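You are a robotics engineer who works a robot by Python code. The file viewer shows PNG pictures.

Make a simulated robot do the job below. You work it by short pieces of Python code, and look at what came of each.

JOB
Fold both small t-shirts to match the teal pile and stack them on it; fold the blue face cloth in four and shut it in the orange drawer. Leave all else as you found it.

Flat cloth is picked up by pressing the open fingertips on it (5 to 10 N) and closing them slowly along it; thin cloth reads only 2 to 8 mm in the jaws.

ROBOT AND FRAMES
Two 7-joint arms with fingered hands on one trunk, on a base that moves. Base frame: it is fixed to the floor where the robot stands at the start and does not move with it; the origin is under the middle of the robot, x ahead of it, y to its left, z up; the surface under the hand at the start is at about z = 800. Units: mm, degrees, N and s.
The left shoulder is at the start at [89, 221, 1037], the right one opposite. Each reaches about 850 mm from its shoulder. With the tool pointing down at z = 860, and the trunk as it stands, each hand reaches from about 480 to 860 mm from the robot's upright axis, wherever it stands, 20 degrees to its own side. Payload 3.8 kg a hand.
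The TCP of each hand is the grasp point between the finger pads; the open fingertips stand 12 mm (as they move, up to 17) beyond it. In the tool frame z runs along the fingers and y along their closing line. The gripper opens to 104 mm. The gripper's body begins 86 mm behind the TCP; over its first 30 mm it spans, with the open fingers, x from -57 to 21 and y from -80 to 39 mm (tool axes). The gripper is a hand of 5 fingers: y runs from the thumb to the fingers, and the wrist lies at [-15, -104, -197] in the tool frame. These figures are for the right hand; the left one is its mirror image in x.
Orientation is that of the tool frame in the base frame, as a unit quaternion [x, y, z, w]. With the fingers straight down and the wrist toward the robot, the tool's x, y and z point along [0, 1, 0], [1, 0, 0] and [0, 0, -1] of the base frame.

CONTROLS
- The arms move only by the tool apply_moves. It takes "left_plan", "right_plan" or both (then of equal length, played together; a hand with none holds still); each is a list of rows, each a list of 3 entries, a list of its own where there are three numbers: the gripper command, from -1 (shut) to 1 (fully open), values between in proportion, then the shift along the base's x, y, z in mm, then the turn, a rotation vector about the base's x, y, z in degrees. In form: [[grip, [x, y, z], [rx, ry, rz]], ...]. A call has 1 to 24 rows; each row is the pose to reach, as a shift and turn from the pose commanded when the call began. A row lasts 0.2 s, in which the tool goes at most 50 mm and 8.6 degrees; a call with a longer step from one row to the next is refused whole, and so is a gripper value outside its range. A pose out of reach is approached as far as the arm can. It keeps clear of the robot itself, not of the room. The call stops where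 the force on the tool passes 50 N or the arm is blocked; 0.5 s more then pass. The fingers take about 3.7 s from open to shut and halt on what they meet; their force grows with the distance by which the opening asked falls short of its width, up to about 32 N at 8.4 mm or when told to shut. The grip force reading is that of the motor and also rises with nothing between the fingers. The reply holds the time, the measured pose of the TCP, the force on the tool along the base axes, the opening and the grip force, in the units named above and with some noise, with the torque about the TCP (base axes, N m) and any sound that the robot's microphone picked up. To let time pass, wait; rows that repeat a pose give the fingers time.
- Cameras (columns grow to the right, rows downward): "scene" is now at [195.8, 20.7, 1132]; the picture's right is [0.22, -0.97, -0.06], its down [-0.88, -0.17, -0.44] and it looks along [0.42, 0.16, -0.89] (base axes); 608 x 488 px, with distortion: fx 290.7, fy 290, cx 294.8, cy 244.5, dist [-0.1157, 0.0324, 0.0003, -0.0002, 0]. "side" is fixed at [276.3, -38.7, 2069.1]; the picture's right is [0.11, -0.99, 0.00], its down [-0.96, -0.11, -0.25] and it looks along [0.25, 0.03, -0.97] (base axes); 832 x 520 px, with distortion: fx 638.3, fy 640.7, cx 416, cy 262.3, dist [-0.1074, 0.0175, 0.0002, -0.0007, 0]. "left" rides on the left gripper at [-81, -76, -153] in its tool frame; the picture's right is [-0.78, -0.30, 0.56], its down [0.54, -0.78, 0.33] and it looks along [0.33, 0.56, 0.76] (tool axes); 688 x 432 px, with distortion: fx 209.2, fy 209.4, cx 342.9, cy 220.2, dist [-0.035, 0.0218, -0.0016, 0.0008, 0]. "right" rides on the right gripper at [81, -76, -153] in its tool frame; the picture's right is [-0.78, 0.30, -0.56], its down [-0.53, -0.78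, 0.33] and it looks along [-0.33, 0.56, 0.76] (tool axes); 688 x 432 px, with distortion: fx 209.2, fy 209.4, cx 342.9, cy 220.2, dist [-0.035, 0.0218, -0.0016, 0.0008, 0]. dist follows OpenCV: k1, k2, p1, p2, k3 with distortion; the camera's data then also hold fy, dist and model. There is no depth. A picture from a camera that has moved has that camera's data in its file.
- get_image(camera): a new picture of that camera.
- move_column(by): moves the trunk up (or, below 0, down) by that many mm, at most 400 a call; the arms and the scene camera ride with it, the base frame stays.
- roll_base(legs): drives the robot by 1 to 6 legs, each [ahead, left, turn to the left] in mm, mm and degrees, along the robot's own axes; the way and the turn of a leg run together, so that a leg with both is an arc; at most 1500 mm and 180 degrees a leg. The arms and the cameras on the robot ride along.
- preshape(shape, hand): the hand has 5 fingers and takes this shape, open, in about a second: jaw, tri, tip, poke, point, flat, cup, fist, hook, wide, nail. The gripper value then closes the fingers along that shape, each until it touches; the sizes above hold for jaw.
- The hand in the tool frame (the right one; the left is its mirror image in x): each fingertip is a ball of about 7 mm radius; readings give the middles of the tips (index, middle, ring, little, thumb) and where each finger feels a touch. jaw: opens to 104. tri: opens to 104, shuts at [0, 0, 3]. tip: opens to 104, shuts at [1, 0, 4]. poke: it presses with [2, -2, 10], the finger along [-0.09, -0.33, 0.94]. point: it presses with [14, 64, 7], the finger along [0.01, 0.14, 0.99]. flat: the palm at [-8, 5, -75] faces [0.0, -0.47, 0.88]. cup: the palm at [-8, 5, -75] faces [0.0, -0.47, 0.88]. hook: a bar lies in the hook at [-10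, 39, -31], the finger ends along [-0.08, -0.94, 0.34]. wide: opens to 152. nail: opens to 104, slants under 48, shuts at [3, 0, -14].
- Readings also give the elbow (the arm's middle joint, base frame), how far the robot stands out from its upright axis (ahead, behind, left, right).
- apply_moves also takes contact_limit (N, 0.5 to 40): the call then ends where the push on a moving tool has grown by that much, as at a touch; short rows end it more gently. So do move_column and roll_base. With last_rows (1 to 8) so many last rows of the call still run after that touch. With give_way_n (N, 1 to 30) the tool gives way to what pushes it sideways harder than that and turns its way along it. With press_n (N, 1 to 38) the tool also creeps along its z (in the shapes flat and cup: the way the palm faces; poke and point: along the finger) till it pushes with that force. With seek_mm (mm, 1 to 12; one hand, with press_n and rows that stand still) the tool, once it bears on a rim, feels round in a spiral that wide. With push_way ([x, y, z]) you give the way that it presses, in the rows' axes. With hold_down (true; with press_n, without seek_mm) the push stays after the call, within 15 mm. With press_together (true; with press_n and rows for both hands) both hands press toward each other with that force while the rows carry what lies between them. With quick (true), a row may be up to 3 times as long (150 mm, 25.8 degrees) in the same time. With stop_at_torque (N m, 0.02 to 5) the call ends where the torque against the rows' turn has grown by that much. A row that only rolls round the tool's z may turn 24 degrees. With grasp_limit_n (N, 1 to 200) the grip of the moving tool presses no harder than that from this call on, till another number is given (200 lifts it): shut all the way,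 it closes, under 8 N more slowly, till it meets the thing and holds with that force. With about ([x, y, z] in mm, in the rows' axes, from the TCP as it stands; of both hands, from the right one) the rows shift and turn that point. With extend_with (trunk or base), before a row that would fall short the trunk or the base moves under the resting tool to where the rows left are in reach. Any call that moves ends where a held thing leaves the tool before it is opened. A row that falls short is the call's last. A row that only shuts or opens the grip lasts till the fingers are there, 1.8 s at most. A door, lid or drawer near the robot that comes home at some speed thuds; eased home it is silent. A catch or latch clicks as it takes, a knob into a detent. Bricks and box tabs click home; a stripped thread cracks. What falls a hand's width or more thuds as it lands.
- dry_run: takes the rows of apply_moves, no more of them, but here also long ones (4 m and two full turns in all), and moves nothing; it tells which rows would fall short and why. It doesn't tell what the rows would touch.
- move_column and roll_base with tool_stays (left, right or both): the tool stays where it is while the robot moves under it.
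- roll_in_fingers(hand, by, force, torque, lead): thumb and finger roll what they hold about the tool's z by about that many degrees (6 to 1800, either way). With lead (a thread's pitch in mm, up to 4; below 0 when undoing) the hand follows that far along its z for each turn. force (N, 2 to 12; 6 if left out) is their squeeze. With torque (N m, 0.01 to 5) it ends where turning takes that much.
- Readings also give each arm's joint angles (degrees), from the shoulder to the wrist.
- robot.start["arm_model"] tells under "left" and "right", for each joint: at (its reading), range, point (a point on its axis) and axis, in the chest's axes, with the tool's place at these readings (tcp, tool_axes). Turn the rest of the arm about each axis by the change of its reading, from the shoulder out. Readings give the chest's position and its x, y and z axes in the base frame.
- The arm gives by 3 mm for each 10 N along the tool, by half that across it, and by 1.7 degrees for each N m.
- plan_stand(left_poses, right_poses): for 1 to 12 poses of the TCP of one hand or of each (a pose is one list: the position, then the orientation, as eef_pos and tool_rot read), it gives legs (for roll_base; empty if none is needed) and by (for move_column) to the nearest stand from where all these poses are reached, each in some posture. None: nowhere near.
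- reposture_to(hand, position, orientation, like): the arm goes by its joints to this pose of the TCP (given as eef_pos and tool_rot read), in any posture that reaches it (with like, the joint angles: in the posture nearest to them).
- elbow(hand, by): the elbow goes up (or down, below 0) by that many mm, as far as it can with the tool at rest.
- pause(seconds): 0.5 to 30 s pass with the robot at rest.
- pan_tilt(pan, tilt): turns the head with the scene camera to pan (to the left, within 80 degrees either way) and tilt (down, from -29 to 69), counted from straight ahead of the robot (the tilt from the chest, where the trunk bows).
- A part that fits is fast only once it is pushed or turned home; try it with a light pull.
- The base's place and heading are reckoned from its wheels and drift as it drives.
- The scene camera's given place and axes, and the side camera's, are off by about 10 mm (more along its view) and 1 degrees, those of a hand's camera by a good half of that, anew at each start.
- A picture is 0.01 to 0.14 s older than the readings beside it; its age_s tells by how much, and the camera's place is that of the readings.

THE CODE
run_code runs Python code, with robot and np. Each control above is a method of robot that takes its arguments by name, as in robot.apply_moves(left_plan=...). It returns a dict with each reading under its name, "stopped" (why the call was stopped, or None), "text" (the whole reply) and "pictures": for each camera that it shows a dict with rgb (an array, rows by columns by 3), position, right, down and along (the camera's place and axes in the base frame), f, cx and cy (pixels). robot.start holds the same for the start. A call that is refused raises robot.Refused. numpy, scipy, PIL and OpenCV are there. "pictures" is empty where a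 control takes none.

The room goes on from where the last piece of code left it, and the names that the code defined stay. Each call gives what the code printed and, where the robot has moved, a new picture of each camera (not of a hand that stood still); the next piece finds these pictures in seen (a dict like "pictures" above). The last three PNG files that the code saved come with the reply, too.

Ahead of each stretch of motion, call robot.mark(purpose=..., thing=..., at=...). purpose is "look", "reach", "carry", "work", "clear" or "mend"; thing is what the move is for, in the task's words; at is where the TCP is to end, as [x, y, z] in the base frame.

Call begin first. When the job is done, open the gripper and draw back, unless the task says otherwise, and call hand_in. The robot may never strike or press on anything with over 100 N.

Request:
begin()

```text
The code runs in /workdir/runs/start0.
t: 0.0
left_eef_pos: [512.8, 127.0, 931.8]
left_tool_rot: [0.705, 0.71, -0.001, -0.001]
left_ft_force: [0.0, 0.0, 0.0]
left_ft_torque: [0.0, 0.0, 0.0]
left_finger_gap: 103.6
left_finger_force: 0.1
left_shape: jaw
left_fingertips: [[-5.7, 58.0, 2.9], [10.0, 59.1, 4.0], [28.1, 60.2, -0.5], [43.1, 56.9, -18.9], [-0.7, -58.7, 1.9]]
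left_joint angles: [71.3, 33.6, -35.2, 124.4, 42.0, -114.4, 51.3]
left_elbow: [309.9, 368.0, 913.0]
right_eef_pos: [501.6, -258.3, 948.4]
right_tool_rot: [0.706, 0.708, -0.002, -0.002]
right_ft_force: [0.0, 0.0, 0.0]
right_ft_torque: [0.0, 0.0, 0.0]
right_finger_gap: 103.6
right_finger_force: 0.1
right_shape: jaw
right_fingertips: [[6.3, 57.6, 2.8], [-10.8, 58.7, 3.9], [-27.7, 59.6, -0.2], [-42.8, 57.5, -18.9], [-0.3, -59.4, 2.7]]
right_joint angles: [103.2, 76.9, -66.2, 126.6, 74.5, -83.1, 48.7]
right_elbow: [182.1, -498.9, 1043.7]
trunk travel left (down, up): [-129.0, 328.0]
robot x, y, heading: [2.2, -0.6, 0.2]
stands out: [590.0, 350.0, 440.0, 570.0]
chest position: [50.3, 0.0, 1047.5]
chest axes: [[0.961, 0.0, -0.2764], [0.0, 1.0, 0.0], [0.2764, 0.0, 0.961]]
head pan, tilt: [13.5, 48.1]
at 0 s; pictures: scene, right, left, side
```

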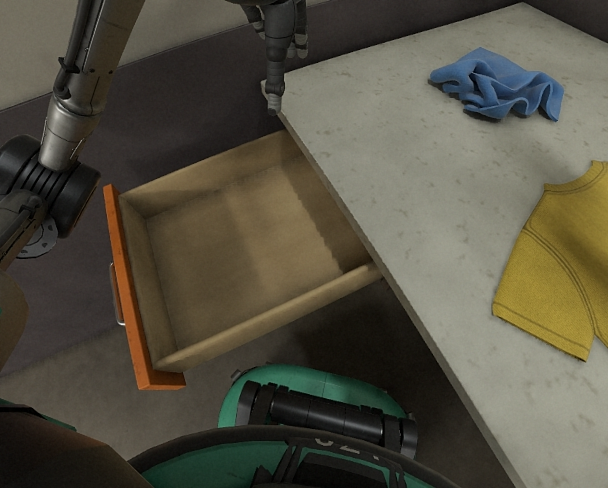

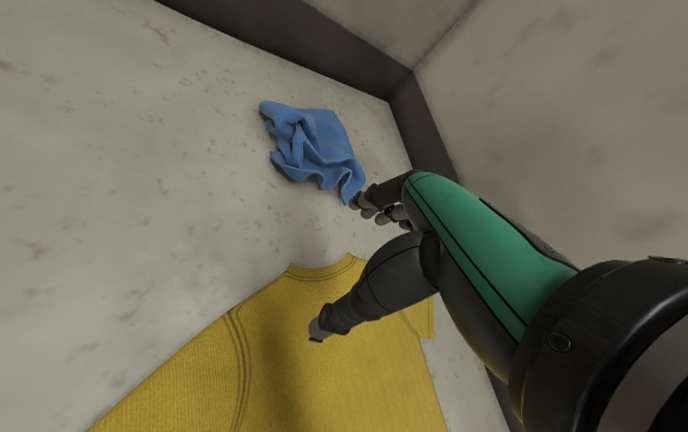

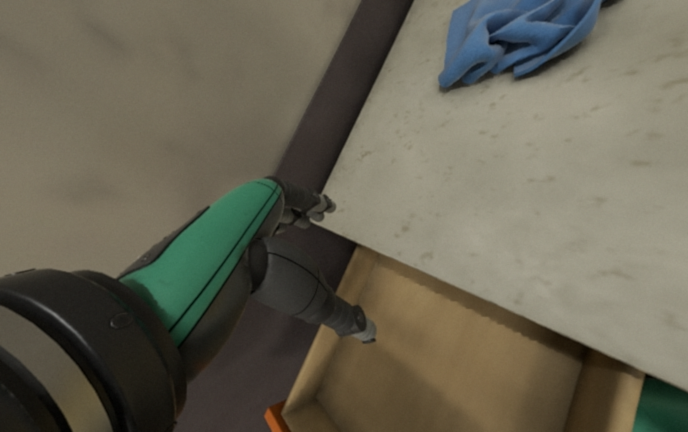

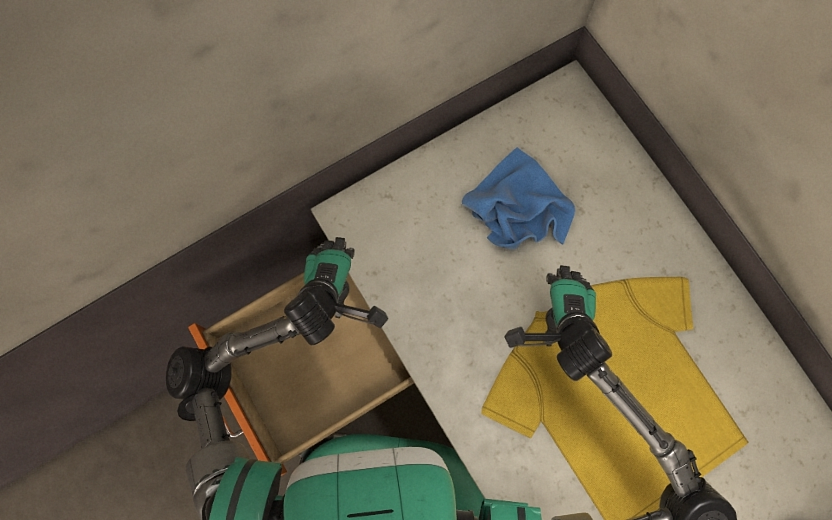

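```python
s=robot.start
print(s.keys())
for k,v in s.items():
    if k not in('pictures','text'): print(k,v)
for c,p in s['pictures'].items():
    print(c,{k:(v if k!='rgb' else v.shape) for k,v in p.items()})
print([m for m in dir(robot) if not m.startswith('_')])
import os; print(os.getcwd(), os.listdir('.'))
```

```text
dict_keys(['stopped', 'text', 't', 'left_eef_pos', 'left_tool_rot', 'left_ft_force', 'left_ft_torque', 'left_finger_gap', 'left_finger_force', 'left_shape', 'left_fingertips', 'left_joint angles', 'left_elbow', 'right_eef_pos', 'right_tool_rot', 'right_ft_force', 'right_ft_torque', 'right_finger_gap', 'right_finger_force', 'right_shape', 'right_fingertips', 'right_joint angles', 'right_elbow', 'trunk travel left (down, up)', 'robot x, y, heading', 'stands out', 'chest position', 'chest axes', 'head pan, tilt', 'pictures', 'arm_model'])
stopped None
t 0.0
left_eef_pos [512.8, 127.0, 931.8]
left_tool_rot [0.705, 0.71, -0.001, -0.001]
left_ft_force [0.0, 0.0, 0.0]
left_ft_torque [0.0, 0.0, 0.0]
left_finger_gap 103.6
left_finger_force 0.1
left_shape jaw
left_fingertips [[-5.7, 58.0, 2.9], [10.0, 59.1, 4.0], [28.1, 60.2, -0.5], [43.1, 56.9, -18.9], [-0.7, -58.7, 1.9]]
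left_joint angles [71.3, 33.6, -35.2, 124.4, 42.0, -114.4, 51.3]
left_elbow [309.9, 368.0, 913.0]
right_eef_pos [501.6, -258.3, 948.4]
right_tool_rot [0.706, 0.708, -0.002, -0.002]
right_ft_force [0.0, 0.0, 0.0]
right_ft_torque [0.0, 0.0, 0.0]
right_finger_gap 103.6
right_finger_force 0.1
right_shape jaw
right_fingertips [[6.3, 57.6, 2.8], [-10.8, 58.7, 3.9], [-27.7, 59.6, -0.2], [-42.8, 57.5, -18.9], [-0.3, -59.4, 2.7]]
right_joint angles [103.2, 76.9, -66.2, 126.6, 74.5, -83.1, 48.7]
right_elbow [182.1, -498.9, 1043.7]
trunk travel left (down, up) [-129.0, 328.0]
robot x, y, heading [2.2, -0.6, 0.2]
stands out [590.0, 350.0, 440.0, 570.0]
chest position [50.3, 0.0, 1047.5]
chest axes [[0.961, 0.0, -0.2764], [0.0, 1.0, 0.0], [0.2764, 0.0, 0.961]]
head pan, tilt [13.5, 48.1]
arm_model {'left': {'at': [71.33, 33.59, -35.22, 124.41, 42.02, -114.41, 51.29], 'range': [[-66.0, 170.0], [-23.0, 147.0], [-147.0, 147.0], [2.0, 144.0], [-164.0, 164.0], [-115.0, 115.0], [-172.0, 172.0]], 'point': [[39.6, 152.1, 0.2], [39.6, 221.1, 0.2], [108.8, 269.6, -23.2], [286.8, 368.5, -57.8], [317.4, 299.6, 21.0], [321.7, 141.4, 178.2], [365.5, 141.6, 145.0]], 'axis': [[0.0, -1.0, 0.0], [0.3198, 0.0, 0.9475], [-0.7892, -0.5533, 0.2664], [0.2438, -0.6805, -0.691], [-0.0189, 0.709, -0.705], [-0.4679, -0.6294, -0.6204], [-0.7968, -0.0033, 0.6043]], 'slides': [False, False, False, False, False, False, False], 'tcp': [476.0, 127.0, 16.9], 'tool_axes': [[-0.0058, 1.0, -0.0021], [0.9621, 0.0061, 0.2727], [0.2727, -0.0005, -0.9621]]}, 'right': {'at': [103.19, 76.88, -66.2, 126.58, 74.5, -83.11, 48.65], 'range': [[-66.0, 170.0], [-23.0, 147.0], [-147.0, 147.0], [2.0, 144.0], [-164.0, 164.0], [-115.0, 115.0], [-172.0, 172.0]], 'point': [[39.6, -152.0, 0.2], [39.6, -221.1, 0.2], [59.0, -306.4, 4.7], [127.1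, -499.3, 33.0], [197.5, -440.4, 91.8], [307.0, -273.8, 191.7], [350.7, -273.6, 158.3]], 'axis': [[0.0, -1.0, 0.0], [0.2285, 0.0, -0.9735], [0.2209, -0.9739, 0.0519], [-0.5917, -0.0915, 0.8009], [0.4909, 0.7471, 0.4481], [0.458, -0.6589, 0.5968], [0.7946, 0.0025, -0.6071]], 'slides': [False, False, False, False, False, False, False], 'tcp': [460.6, -258.3, 29.9], 'tool_axes': [[-0.0033, 1.0, -0.0003], [0.9631, 0.0033, 0.2692], [0.2692, 0.0006, -0.9631]]}}
scene {'position': array([ 195.8,   20.7, 1132. ]), 'right': array([ 0.2249, -0.9722, -0.0647]), 'down': array([-0.88  , -0.1741, -0.4419]), 'along': array([ 0.4184,  0.1563, -0.8947]), 'f': 290.7, 'cx': 294.8, 'cy': 244.5, 'fy': 290.0, 'dist': array([-0.1157,  0.0324,  0.0003, -0.0002,  0.    ]), 'model': 'radial', 'age_s': 0.024, 'rgb': (488, 608, 3)}
right {'position': array([ 425.9, -177.5, 1101.7]), 'right': array([ 0.3023, -0.7743,  0.5559]), 'down': array([-0.7784, -0.5372, -0.3249]), 'along': array([ 0.5501, -0.3345, -0.7652]), 'f': 209.2, 'cx': 342.9, 'cy': 220.2, 'fy': 209.4, 'dist': array([-0.035 ,  0.0218, -0.0016,  0.0008,  0.    ]), 'model': 'radial', 'age_s': 0.042, 'rgb': (432, 688, 3)}
left {'position': array([ 436.2,   43.7, 1083.8]), 'right': array([-0.2947, -0.7793, -0.553 ]), 'down': array([-0.7812,  0.5298, -0.3302]), 'along': array([ 0.5503,  0.3347, -0.765 ]), 'f': 209.2, 'cx': 342.9, 'cy': 220.2, 'fy': 209.4, 'dist': array([-0.035 ,  0.0218, -0.0016,  0.0008,  0.    ]), 'model': 'radial', 'age_s': 0.015, 'rgb': (432, 688, 3)}
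side {'position': array([ 276.3,  -38.7, 2069.1]), 'right': array([ 0.1148, -0.9934,  0.    ]), 'down': array([-0.9627, -0.1113, -0.2467]), 'along': array([ 0.2451,  0.0283, -0.9691]), 'f': 638.3, 'cx': 416.0, 'cy': 262.3, 'fy': 640.7, 'dist': array([-0.1074,  0.0175,  0.0002, -0.0007,  0.    ]), 'model': 'radial', 'age_s': 0.108, 'rgb': (520, 832, 3)}
['Refused', 'start']
/workdir/runs/start0 ['now.json', '.link', '.new', '.mark', '.shown', 'printed.txt', 'pics']
at 0 s; pictures: none, as the robot has not moved
```

```python
import cv2, json, time
from PIL import Image
from scipy.spatial.transform import Rotation as R
np.set_printoptions(precision=1,suppress=True,linewidth=160)
def KD(p):
    return np.array([[p['f'],0,p['cx']],[0,p.get('fy',p['f']),p['cy']],[0,0,1.]]),np.array(p['dist'],float)
def CR(p): return np.array([p['right'],p['down'],p['along']],float)
def ray(p,uv):
    K,D=KD(p); uv=np.array(uv,float).reshape(-1,1,2)
    n=cv2.undistortPointsIter(uv,K,D,None,None,(cv2.TERM_CRITERIA_COUNT|cv2.TERM_CRITERIA_EPS,100,1e-9)).reshape(-1,2)
    d=np.c_[n,np.ones(len(n))]@CR(p)
    return d/np.linalg.norm(d,axis=1)[:,None]
def onz(p,uv,z=800):
    d=ray(p,uv); o=np.array(p['position'],float)
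    r=o+d*((z-o[2])/d[:,2])[:,None]
    return r[0] if np.ndim(uv)==1 else r
def proj(p,X):
    K,D=KD(p); X=np.array(X,float); c=(X.reshape(-1,3)-p['position'])@CR(p).T
    x=c[:,0]/c[:,2]; y=c[:,1]/c[:,2]; r2=x*x+y*y
    k=1+D[0]*r2+D[1]*r2*r2+D[4]*r2**3
    xd=x*k+2*D[2]*x*y+D[3]*(r2+2*x*x); yd=y*k+D[2]*(r2+2*y*y)+2*D[3]*x*y
    uv=np.c_[K[0,0]*xd+K[0,2],K[1,1]*yd+K[1,2]]
    uv[(c[:,2]<=1)|(r2>5)]=-1e4
    return uv[0] if X.ndim==1 else uv
def tri(obs):
    A=np.zeros((3,3));b=np.zeros(3);L=[]
    for p,uv in obs:
        d=ray(p,uv)[0];M=np.eye(3)-np.outer(d,d);A+=M;b+=M@p['position'];L.append((M,p['position']))
    X=np.linalg.solve(A,b)
    return X,[round(float(np.linalg.norm(M@(X-o))),1) for M,o in L]
def save(a,name): Image.fromarray(a).save(name)
def crop(p,x0,y0,x1,y1,sc,name):
    a=p['rgb'][y0:y1,x0:x1]; a=cv2.resize(a,None,fx=sc,fy=sc,interpolation=cv2.INTER_CUBIC); save(a,name)
P0=s['pictures']
print('table corners side',onz(P0['side'],[[311,209],[577,60],[485,498],[831,410]]))
print('scene',onz(P0['scene'],[[261,82],[523,2],[527,487]]))
print(tri([(P0['side'],[311,209]),(P0['scene'],[261,82])]))
print(tri([(P0['side'],[577,60]),(P0['scene'],[523,2]),(P0['right'],[388,101])]))
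print(tri([(P0['side'],[482,412]),(P0['scene'],[492,314])]))
print(tri([(P0['side'],[530,437]),(P0['scene'],[586,361])]))
robot.mark(purpose='look',thing='teal pile and t-shirts',at=[501.6,-258.3,948.4])
r=robot.pan_tilt(pan=-65,tilt=35)
print(r['text'])
```

```text
table corners side [[ 686.4  231.   800. ]
 [1109.6 -311.5  800. ]
 [ 154.2 -185.2  800. ]
 [ 386.9 -878.7  800. ]]
scene [[ 672.2  218.4  800. ]
 [1080.8 -307.5  800. ]
 [ 146.9 -191.5  800. ]]
(array([692.1, 230.6, 785.6]), [3.6, 3.6])
(array([1109.4, -310.5,  798.4]), [1.6, 10.5, 10.4])
(array([ 312.1, -165.9,  794.6]), [2.5, 2.5])
(array([ 275.1, -261.2,  804.3]), [1.6, 1.6])
t: 1.9
left_eef_pos: [512.8, 127.0, 931.8]
left_tool_rot: [0.705, 0.71, -0.001, -0.001]
left_ft_force: [-0.1, -0.1, 0.0]
left_ft_torque: [0.01, -0.01, 0.0]
left_finger_gap: 103.6
left_finger_force: 0.0
left_shape: jaw
left_fingertips: [[-5.7, 58.0, 2.9], [10.0, 59.1, 4.0], [28.1, 60.2, -0.5], [43.1, 56.9, -18.9], [-0.7, -58.7, 1.9]]
left_joint angles: [71.3, 33.6, -35.2, 124.4, 42.0, -114.4, 51.3]
left_elbow: [309.9, 368.0, 913.0]
right_eef_pos: [501.6, -258.3, 948.4]
right_tool_rot: [0.706, 0.708, -0.002, -0.002]
right_ft_force: [0.0, 0.1, 0.0]
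right_ft_torque: [-0.01, 0.01, -0.01]
right_finger_gap: 103.6
right_finger_force: 0.0
right_shape: jaw
right_fingertips: [[6.3, 57.6, 2.8], [-10.8, 58.7, 3.9], [-27.7, 59.6, -0.2], [-42.8, 57.5, -18.9], [-0.3, -59.4, 2.7]]
right_joint angles: [103.2, 76.9, -66.2, 126.6, 74.5, -83.1, 48.7]
right_elbow: [182.1, -498.9, 1043.7]
trunk travel left (down, up): [-129.0, 328.0]
robot x, y, heading: [2.2, -0.6, 0.2]
stands out: [590.0, 350.0, 440.0, 570.0]
chest position: [50.3, -0.1, 1047.5]
chest axes: [[0.961, 0.0, -0.2764], [0.0, 1.0, 0.0], [0.2764, 0.0, 0.961]]
head pan, tilt: [-64.9, 35.0]
at 2 s; pictures: scene, side
```

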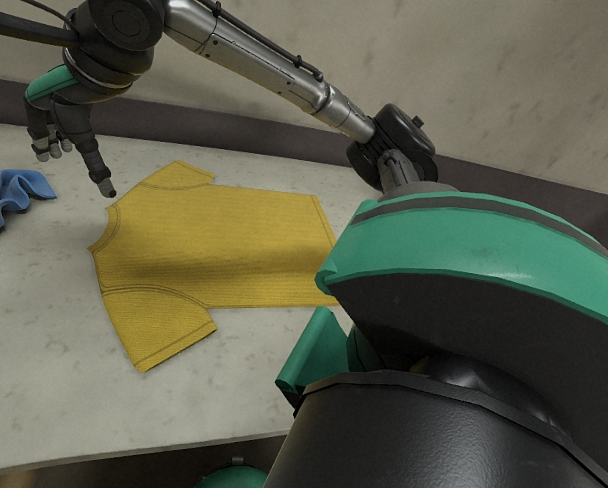

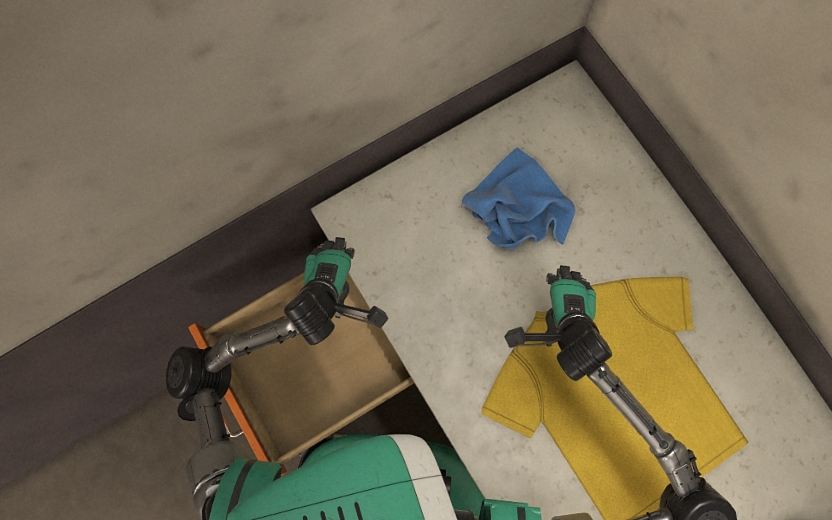

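```python
TH=np.radians(-52.0)
Rt=np.array([[np.cos(TH),-np.sin(TH),0],[np.sin(TH),np.cos(TH),0],[0,0,1]])  # table axes -> base
def T2B(p): return np.array(p,float)@Rt.T
def B2T(p): return np.array(p,float)@Rt
def ortho(p,a0,a1,b0,b1,z=800,sc=1.0,name=None,grid=100,marks=()):
    # a: into table (up in picture), b: to the left (left in picture)
    H=int((a1-a0)*sc);W=int((b1-b0)*sc)
    aa,bb=np.meshgrid(a1-(np.arange(H)+.5)/sc,b1-(np.arange(W)+.5)/sc,indexing='ij')
    X=T2B(np.c_[aa.ravel(),bb.ravel(),np.full(aa.size,z)])
    uv=proj(p,X).reshape(H,W,2).astype(np.float32)
    im=cv2.remap(p['rgb'],uv[...,0],uv[...,1],cv2.INTER_CUBIC)
    raw=im.copy()
    if grid:
        ov=im.copy()
        for a in np.arange(np.ceil(a0/grid)*grid,a1,grid):
            y=int((a1-a)*sc);cv2.line(ov,(0,y),(W,y),(255,255,255),1)
        for b in np.arange(np.ceil(b0/grid)*grid,b1,grid):
            x=int((b1-b)*sc);cv2.line(ov,(x,0),(x,H),(255,255,255),1)
        im=cv2.addWeighted(ov,.25,im,.75,0)
        for a in np.arange(np.ceil(a0/grid)*grid,a1,grid):
            y=int((a1-a)*sc);cv2.putText(im,str(int(a)),(2,y-2),0,.4,(255,0,0),1)
        for b in np.arange(np.ceil(b0/grid)*grid,b1,grid):
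            x=int((b1-b)*sc);cv2.putText(im,str(int(b)),(x+2,12),0,.4,(255,0,0),1)
    for m in marks:
        cv2.circle(im,(int((b1-m[1])*sc),int((a1-m[0])*sc)),3,(255,0,255),-1)
    if name: save(im,name)
    return im if grid or marks else raw
ortho(P0['side'],-400,1050,-600,900,sc=0.8,name='o1.png')
ortho(seen['scene'],100,1050,-600,700,sc=0.8,name='o2.png')
print(B2T(onz(P0['side'],[[311,209],[577,60],[485,498],[831,410]])))
for nm,a,b in [('drawer front right top',[287,470],[140,390]),('drawer front left top',[188,328],[104,187]),('rim under table r',[412,381],[376,263])]:
    X,e=tri([(P0['side'],a),(P0['scene'],b)]);print(nm,X,B2T(X),e)
print(B2T(onz(P0['scene'],[[235,378],[320,367],[410,415],[220,425]],z=300)),onz(P0['scene'],[[235,378],[320,367],[410,415],[220,425]],z=300))
```

```text
[[ 240.6  683.1  800. ]
 [ 928.6  682.6  800. ]
 [ 240.9    7.5  800. ]
 [ 930.7 -236.1  800. ]]
drawer front right top [155.7 190.  832.3] [-53.8 239.6 832.3] [8.4, 8.4]
drawer front left top [416.7 457.5 752.1] [-104.   610.   752.1] [4.2, 4.2]
rim under table r [358.2 -24.6 775.6] [240.  267.1 775.6] [3.8, 3.8]
[[ -85.5  270.7  300. ]
 [ 134.7  200.   300. ]
 [ 286.5   -5.7  300. ]
 [-163.4  178.3  300. ]] [[ 160.6  234.1  300. ]
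 [ 240.5   16.9  300. ]
 [ 171.9 -229.3  300. ]
 [  40.   238.5  300. ]]
at 2 s; pictures: o1.png, o2.png
```

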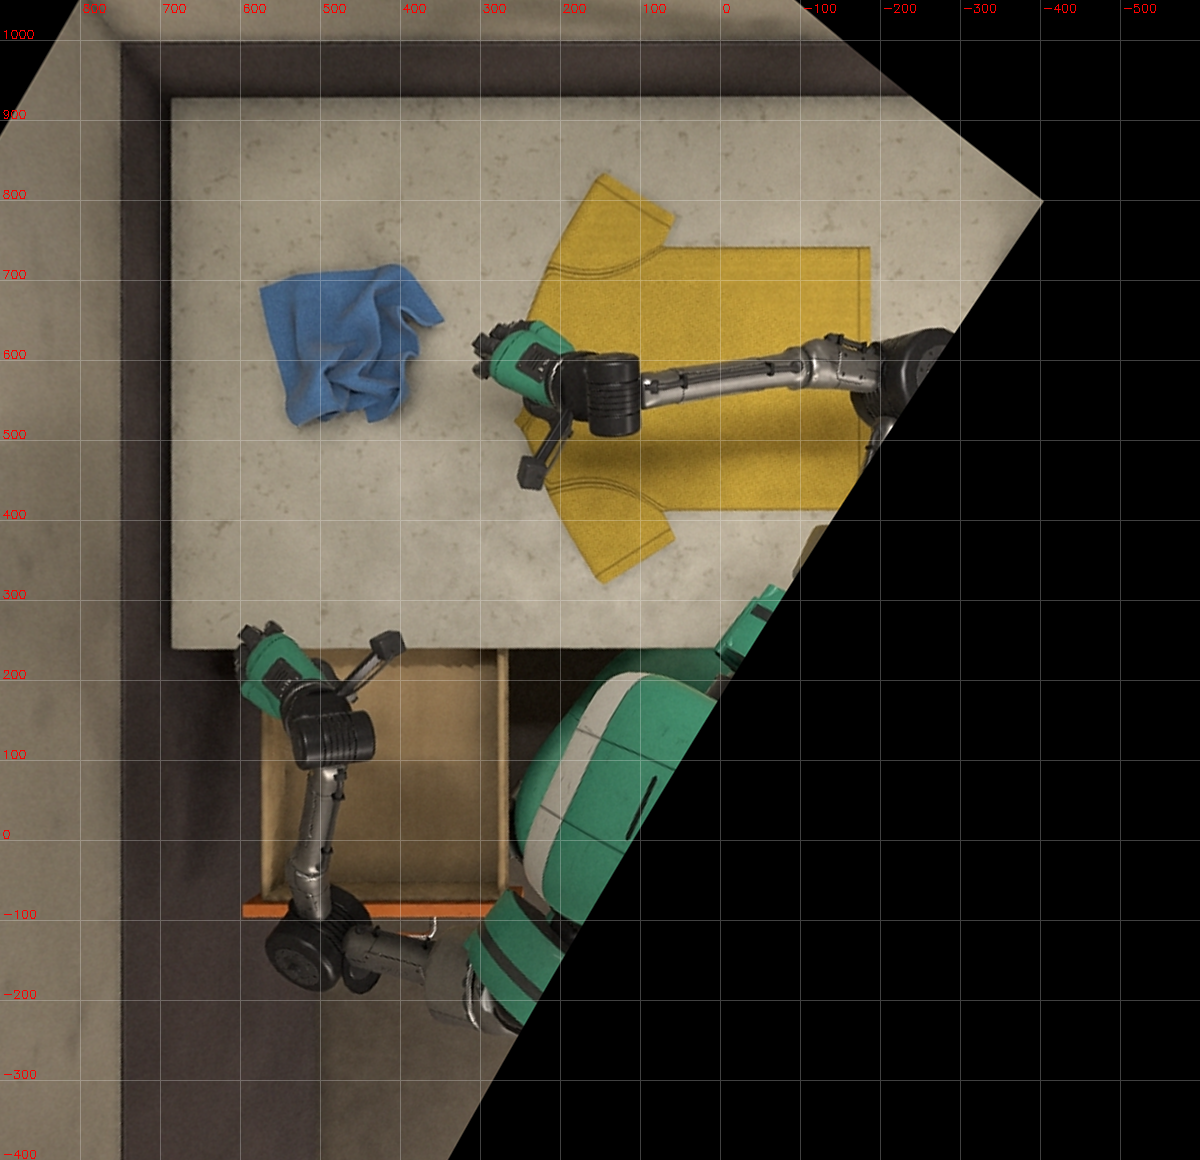

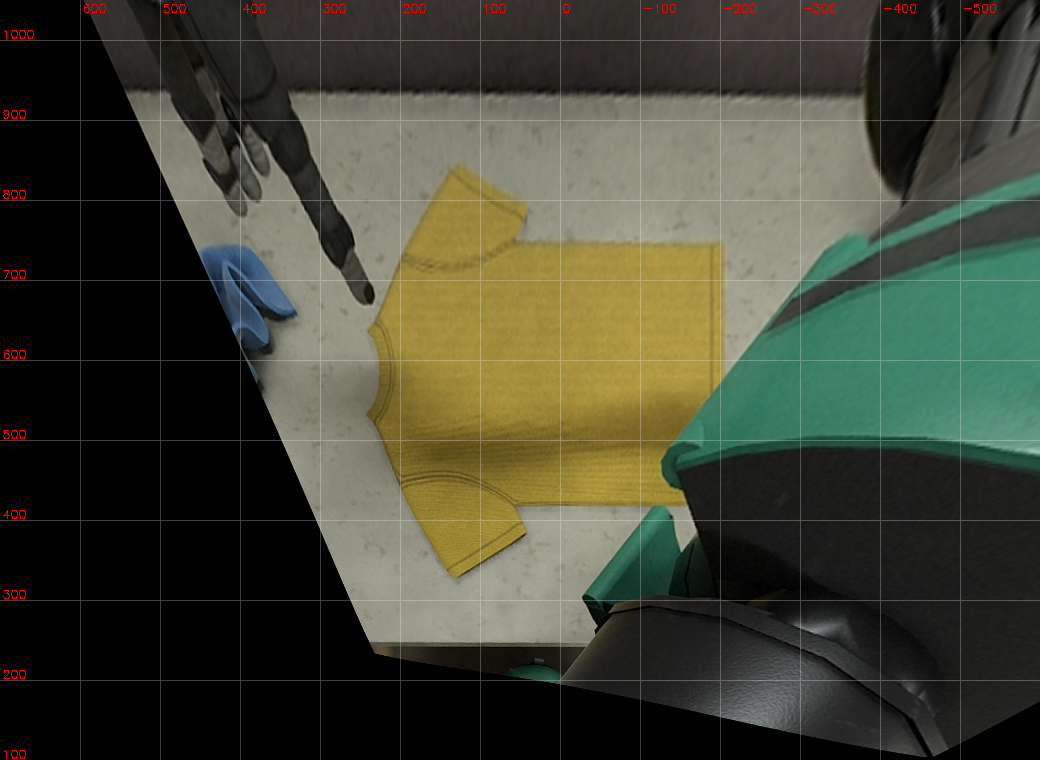

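```python
AM=s['arm_model']
def rodr(ax,t):
    K=np.array([[0,-ax[2],ax[1]],[ax[2],0,-ax[0]],[-ax[1],ax[0],0]]);return np.eye(3)+np.sin(t)*K+(1-np.cos(t))*K@K
MD={}
for h in('left','right'):
    m=AM[h];ax=np.array(m['axis']);ax/=np.linalg.norm(ax,axis=1)[:,None]
    U,_,V=np.linalg.svd(np.array(m['tool_axes']).T)
    MD[h]=dict(at=np.array(m['at']),ax=ax,pt=np.array(m['point']),tcp=np.array(m['tcp']),R=U@V,rng=np.array(m['range']))
def fk(h,q,full=False):
    m=MD[h];Rm=np.eye(3);t=np.zeros(3);pts=[];axs=[]
    for i in range(7):
        pts.append(Rm@m['pt'][i]+t);axs.append(Rm@m['ax'][i])
        Ri=rodr(m['ax'][i],np.radians(q[i]-m['at'][i]))
        t=Rm@(m['pt'][i]-Ri@m['pt'][i])+t;Rm=Rm@Ri
    p=Rm@m['tcp']+t;Ro=Rm@m['R']
    return (p,Ro,np.array(pts),np.array(axs)) if full else (p,Ro)
def ik(h,p,Ro,q0,it=80,cen=0.02):
    m=MD[h];q=np.array(q0,float);lo,hi=m['rng'].T;mid=(lo+hi)/2
    for k in range(it):
        pp,Rr,pts,axs=fk(h,q,True)
        e=np.r_[p-pp,R.from_matrix(Ro@Rr.T).as_rotvec()*200]
        J=np.r_[np.cross(axs,pp-pts).T,axs.T*200]
        w=np.ones(7)
        for _ in range(2):
            Jw=J*w;Ji=Jw.T@np.linalg.inv(Jw@Jw.T+100*np.eye(6))
            x=(q-mid)/(hi-mid)
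            dq=w*(Ji@e+(np.eye(7)-Ji@Jw)@(-cen*5*x**5*(k<it-15)))
            blk=((q<=lo+1e-3)&(dq<0))|((q>=hi-1e-3)&(dq>0))
            if not blk.any():break
            w[blk]=0
        dq=np.degrees(dq);dq*=min(1,15/max(1e-9,np.abs(dq).max()))
        q=np.clip(q+dq,lo,hi)
        if np.linalg.norm(e)<.05 and np.abs(dq).max()<.05:break
    pp,Rr=fk(h,q)
    return q,np.linalg.norm(p-pp),np.degrees(R.from_matrix(Ro@Rr.T).magnitude())
CH=np.array(s['chest position']);CA=np.array(s['chest axes']).T
for h in('left','right'):
    p,Ro,pts,_=fk(h,s[h+'_joint angles'],True);print(CA@p+CH,s[h+'_eef_pos']);print(pts@CA.T+CH)
DOWN=np.array([[0,1,0],[1,0,0],[0,0,-1.]]).T
def tool(yaw=0,pitch=0,roll=0):
    # yaw about z; pitch>0: fingers point away from the wrist side (toward +tool y)
    return R.from_euler('z',yaw,degrees=True).as_matrix()@R.from_euler('y',-pitch,degrees=True).as_matrix()@R.from_euler('x',roll,degrees=True).as_matrix()@DOWN
def reach(h,p,Ro,dz=0,q0=None):
    q,e1,e2=ik(h,CA.T@(np.array(p)-CH-[0,0,dz]),CA.T@Ro,s[h+'_joint angles'] if q0 is None else q0)
    return q,e1,e2
t0=time.time()
for dz in (0,100,200):
  for yaw in (0,30,60,90):
    out=[]
    for x in range(250,951,50):
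        q,e1,e2=reach('right',[x,-150,812],tool(yaw),dz)
        out.append('%d'%x if e1<2 and e2<1 else '...')
    print(dz,yaw,' '.join(out))
print(time.time()-t0)
```

```text
[512.5 127.1 932.1] [512.8, 127.0, 931.8]
[[  88.4  152.1 1036.7]
 [  88.4  221.1 1036.7]
 [ 148.4  269.6  995.1]
 [ 309.9  368.6  912.6]
 [ 361.1  299.7  979.8]
 [ 408.8  141.5 1129.7]
 [ 441.7  141.7 1085.7]]
[ 501.2 -258.3  949. ] [501.6, -258.3, 948.4]
[[  88.4 -152.  1036.7]
 [  88.4 -221.1 1036.7]
 [ 108.3 -306.4 1035.7]
 [ 181.5 -499.3 1044.1]
 [ 265.4 -440.4 1081.2]
 [ 398.2 -273.8 1146.9]
 [ 431.  -273.6 1102.7]]
0 0 ... ... ... ... 450 500 550 600 650 700 750 800 ... ... ...
0 30 ... ... ... ... 450 500 550 600 650 700 750 ... ... ... ...
0 60 ... ... ... 400 450 500 550 600 650 700 750 ... ... ... ...
0 90 ... ... 350 400 450 500 550 600 650 ... ... ... ... ... ...
100 0 ... ... ... 400 450 500 550 600 650 700 750 800 ... ... ...
100 30 ... ... ... 400 450 500 550 600 650 700 750 ... ... ... ...
100 60 ... ... 350 400 450 500 550 600 650 700 ... ... ... ... ...
100 90 ... 300 350 400 450 500 550 600 650 ... ... ... ... ... ...
200 0 ... 300 350 400 450 500 550 600 650 700 750 ... ... ... ...
200 30 ... 300 350 400 450 500 550 600 650 700 750 ... ... ... ...
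200 60 250 300 350 400 450 500 550 600 650 700 ... ... ... ... ...
200 90 250 300 350 400 450 500 550 600 650 ... ... ... ... ... ...
2.699537754058838
at 2 s; pictures: none, as the robot has not moved
```

```python
def show(r,hands=('left','right'),extra=False):
    global ST
    ST=r
    print('t',r['t'],'stopped',r['stopped'])
    for h in hands:
        Ro=Rt.T@R.from_quat(r[h+'_tool_rot']).as_matrix()
        print(h,'T',B2T(r[h+'_eef_pos']),'y',np.round(Ro[:,1],2).tolist(),'z',np.round(Ro[:,2],2).tolist(),'F',B2T(r[h+'_ft_force']),'gap',r[h+'_finger_gap'],'gf',r[h+'_finger_force'],'q',r[h+'_joint angles'],'elb',B2T(r[h+'_elbow']))
    known=('t:','left_eef','left_tool','left_ft','left_finger_','left_shape','left_fingertips','left_joint','left_elbow','right_eef','right_tool','right_ft','right_finger_','right_shape','right_fingertips','right_joint','right_elbow')
    if not extra: known+=('trunk travel','robot x','stands out','chest ','head pan')
    for l in r['text'].split('\n'):
        if l.strip() and not l.startswith(known): print('  |',l)
robot.mark(purpose='reach',thing='yellow t-shirt',at=[501.6,-258.3,1098])
r=robot.move_column(by=150); show(r,extra=True)
```

```text
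t 4.3 stopped None
left T [ 216.1  482.6 1080.4] y [0.61, 0.79, -0.01] z [-0.0, -0.01, -1.0] F [ 0.5  0.2 -0.1] gap 103.6 gf 0.1 q [56.6, 26.4, -32.2, 113.5, 32.1, -109.8, 41.0] elb [-104.8  413.1 1059. ]
right T [ 512.2  237.  1096.9] y [0.61, 0.79, -0.01] z [-0.01, -0.01, -1.0] F [0.1 0.3 0. ] gap 103.6 gf 0.1 q [66.0, 62.3, -40.9, 115.9, 62.3, -89.7, 41.1] elb [ 481.4 -149.  1150.8]
  | trunk travel left (down, up): [-279.0, 178.0]
  | robot x, y, heading: [2.2, -0.6, 0.2]
  | stands out: [590.0, 350.0, 410.0, 550.0]
  | chest position: [-5.1, 0.2, 1208.3]
  | chest axes: [[0.9965, 0.0, -0.0839], [0.0, 1.0, 0.0], [0.0839, 0.0, 0.9965]]
  | head pan, tilt: [-64.9, 35.0]
at 4 s; pictures: scene, right, left, side
```

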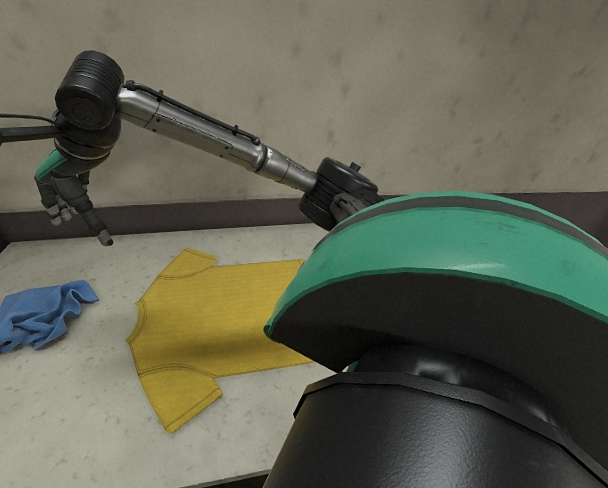

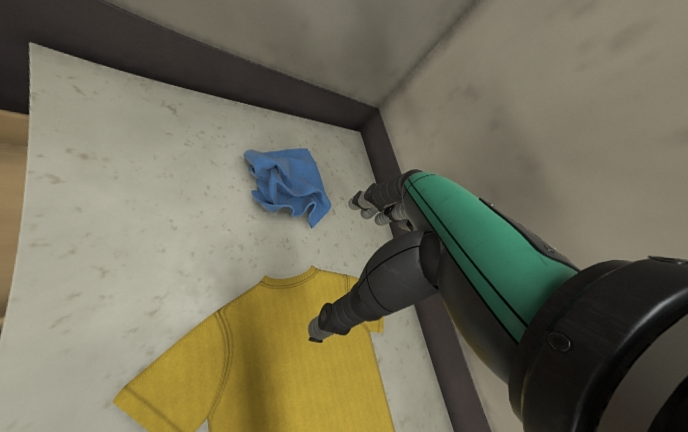

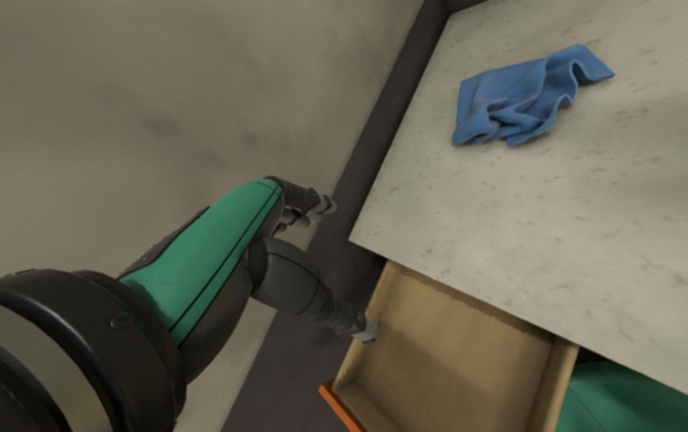

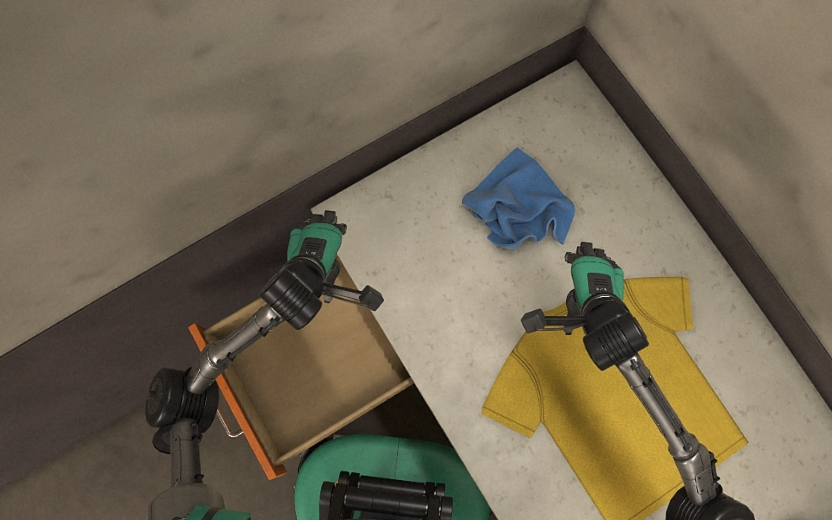

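```python
def leg_to(a,b,head=-52.0,r=None):
    r=r or ST
    x,y,h=r['robot x, y, heading'];tg=T2B([a,b,0])[:2]
    hr=np.radians(h);d=np.array([[np.cos(hr),np.sin(hr)],[-np.sin(hr),np.cos(hr)]])@(tg-[x,y])
    th=np.radians(head-h)
    if abs(th)>1e-3:
        M=np.array([[np.sin(th),-(1-np.cos(th))],[1-np.cos(th),np.sin(th)]])/th;d=np.linalg.solve(M,d)
    return [float(d[0]),float(d[1]),float(np.degrees(th))]
def where(r=None):
    r=r or ST;x,y,h=r['robot x, y, heading'];return np.r_[B2T([x,y,0])[:2],h+52]
L=leg_to(10,-20);print(L)
robot.mark(purpose='reach',thing='yellow t-shirt',at=T2B([511,-278,1097]).tolist())
r=robot.roll_base(legs=[L]);show(r,extra=True);print(where())
robot.mark(purpose='look',thing='teal pile',at=r['right_eef_pos'])
r=robot.pan_tilt(pan=-35,tilt=42);show(r,hands=())
```

```text
[-2.132610112665992, -23.588553841998994, -52.2]
t 7.4 stopped None
left T [ 522.   101.9 1081.9] y [1.0, 0.0, -0.0] z [-0.0, -0.0, -1.0] F [-0.1 -0.3  0. ] gap 103.6 gf 0.0 q [56.8, 26.4, -32.1, 113.6, 32.2, -110.0, 41.1] elb [ 271.4  313.4 1059.2]
right T [ 508.2 -283.3 1098.7] y [1.0, -0.0, -0.01] z [-0.01, 0.0, -1.0] F [ 0.6 -0.4  0. ] gap 103.6 gf 0.1 q [66.2, 62.5, -40.8, 116.0, 62.4, -89.9, 41.2] elb [ 184.1 -493.7 1152. ]
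  | trunk travel left (down, up): [-280.0, 177.0]
  | robot x, y, heading: [-13.7, -22.8, -52.3]
  | stands out: [590.0, 390.0, 410.0, 550.0]
  | chest position: [-15.7, -15.8, 1208.0]
  | chest axes: [[0.6088, -0.7889, -0.0834], [0.7917, 0.6109, 0.0], [0.0509, -0.066, 0.9965]]
  | head pan, tilt: [-64.9, 35.0]
[  9.5 -24.8  -0.3]
t 8.7 stopped None
at 9 s; pictures: scene, right, left, side
```

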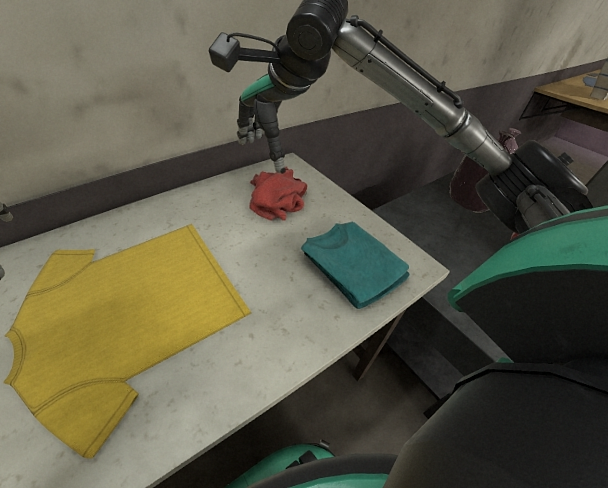

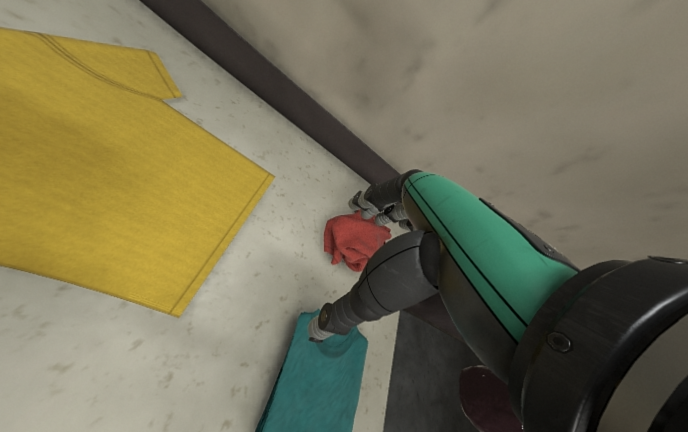

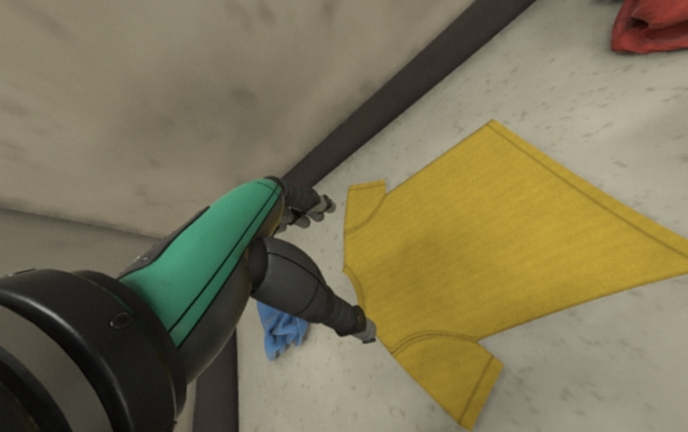

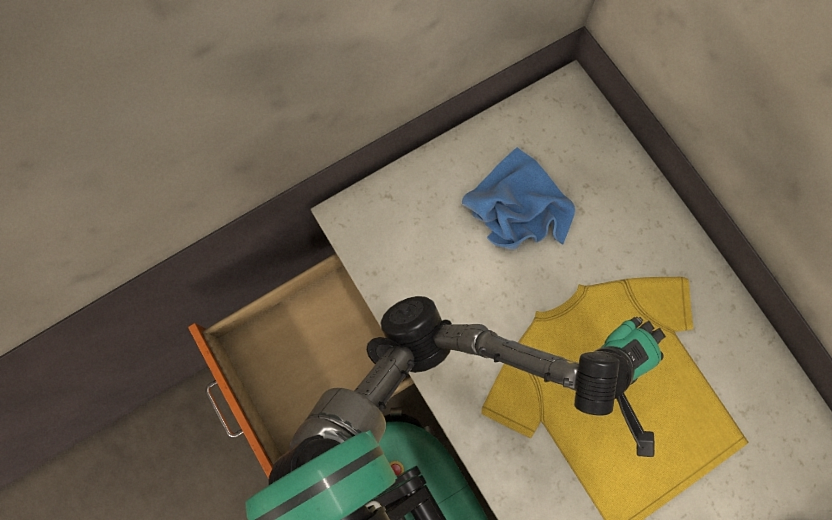

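```python
def pic(cam,n=1):
    ps=[]
    for i in range(n):
        g=robot.get_image(camera=cam)
        ps.append(g['pictures'][cam])
    p=dict(ps[-1]);p['rgb']=np.mean([q['rgb'] for q in ps],0).round().astype(np.uint8);return p
S1=pic('scene',4);R1=pic('right',4);L1=pic('left',3)
crop(S1,230,150,450,320,5,'c1.png')
crop(R1,230,190,410,432,4,'c2.png')
ortho(S1,200,1000,-800,350,sc=1,name='o1.png');
```

```text
at 9 s; pictures: c1.png, c2.png, o1.png
```

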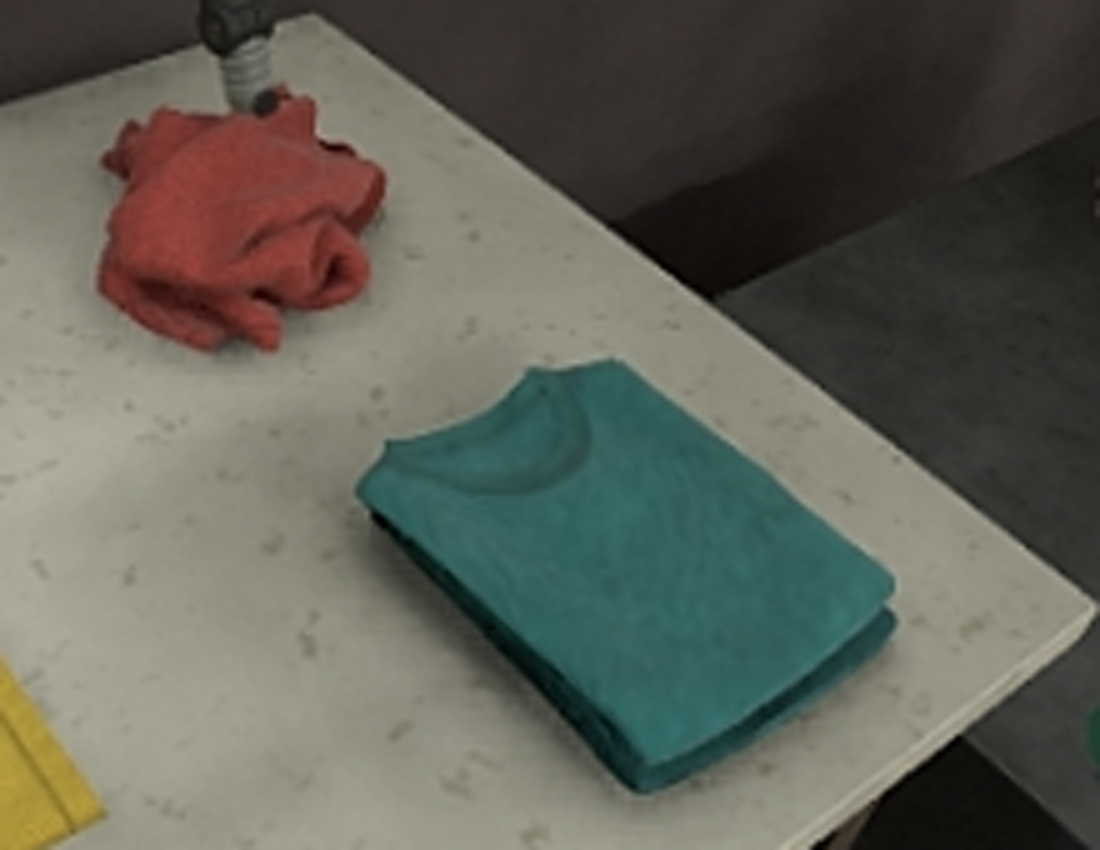

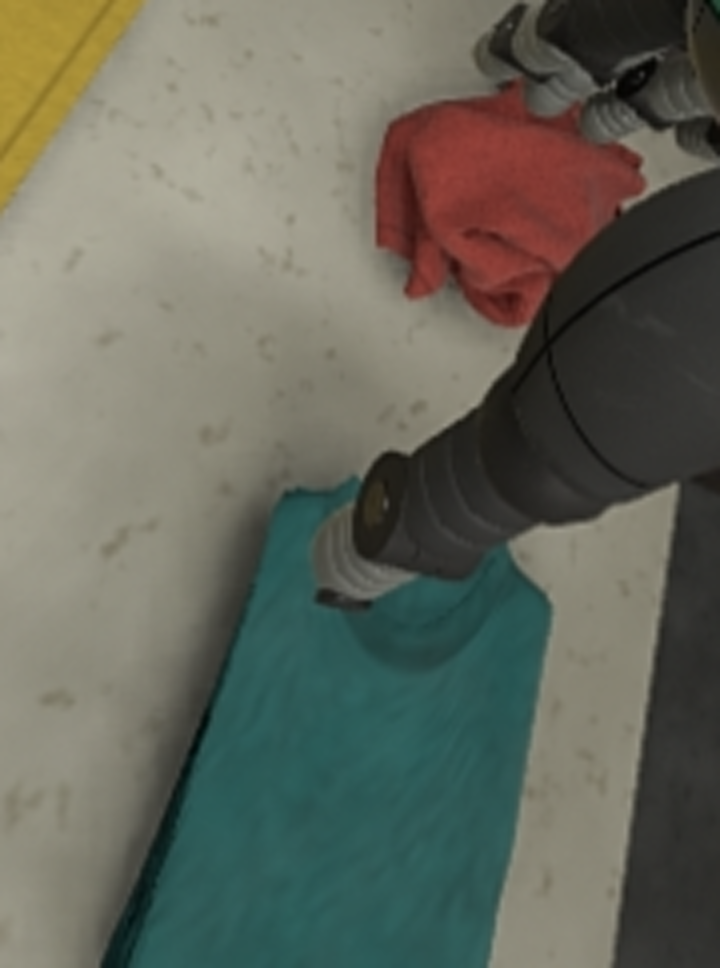

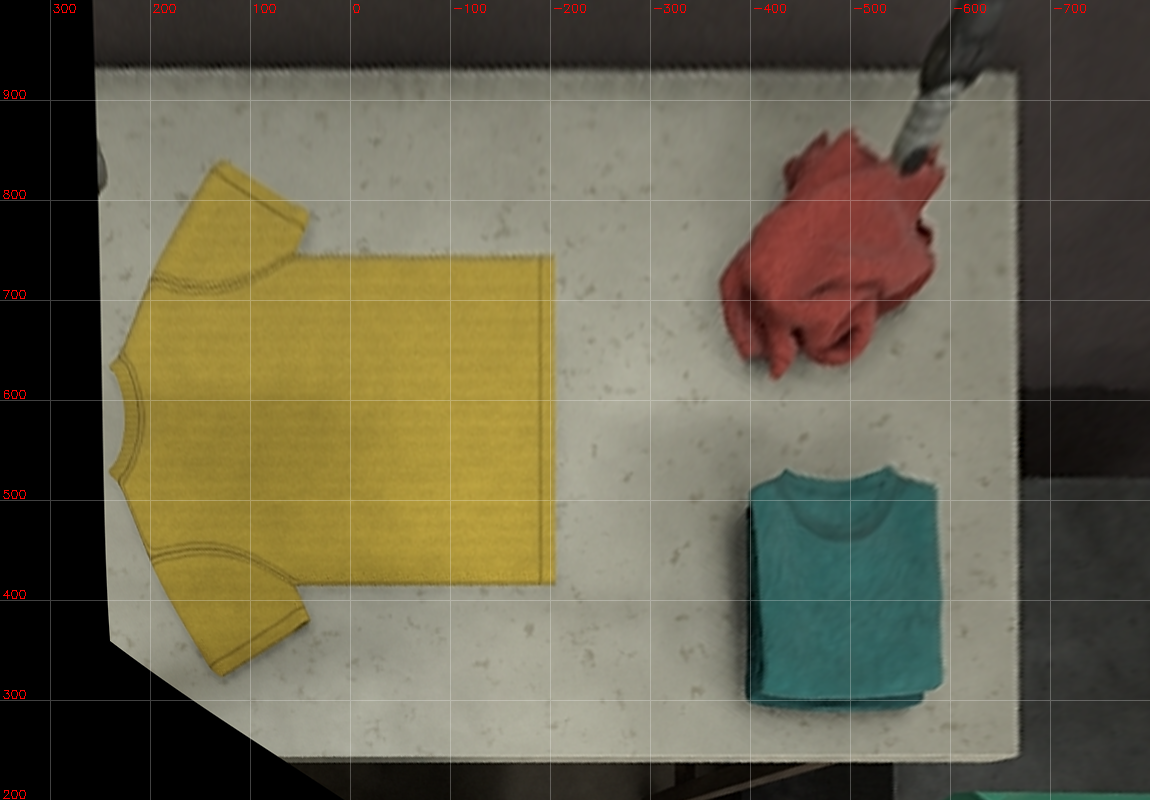

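```python
ortho(L1,250,950,-300,350,sc=1,name='o1.png');ortho(R1,200,950,-700,200,sc=1,name='o2.png')
D1=pic('side',3);ortho(D1,200,950,-300,700,sc=1,name='o3.png');
for nm,a,b in [('tealFL',[230+357/5,150+490/5],[230+283/4,190+495/4]),('tealFR',[230+620/5,150+360/5],[230+550/4,190+600/4]),('collarL',[230+388/5,150+440/5],[230+355/4,190+478/4]),('hemnear',[251,313],[179,317]),('hemfar',[191,224],[275,177])]:
    X,e=tri([(S1,a),(R1,b)]);print(nm,B2T(X),e)
```

```text
tealFL [ 488.5 -380.3  827.1] [4.7, 4.7]
tealFR [ 498.5 -569.2  813.8] [2.9, 2.9]
collarL [ 511.6 -417.2  821.7] [4.3, 4.3]
hemnear [ 412.2 -197.2  808.2] [5.9, 5.9]
hemfar [ 735.  -194.4  811.4] [7.6, 7.6]
at 9 s; pictures: o1.png, o2.png, o3.png
```

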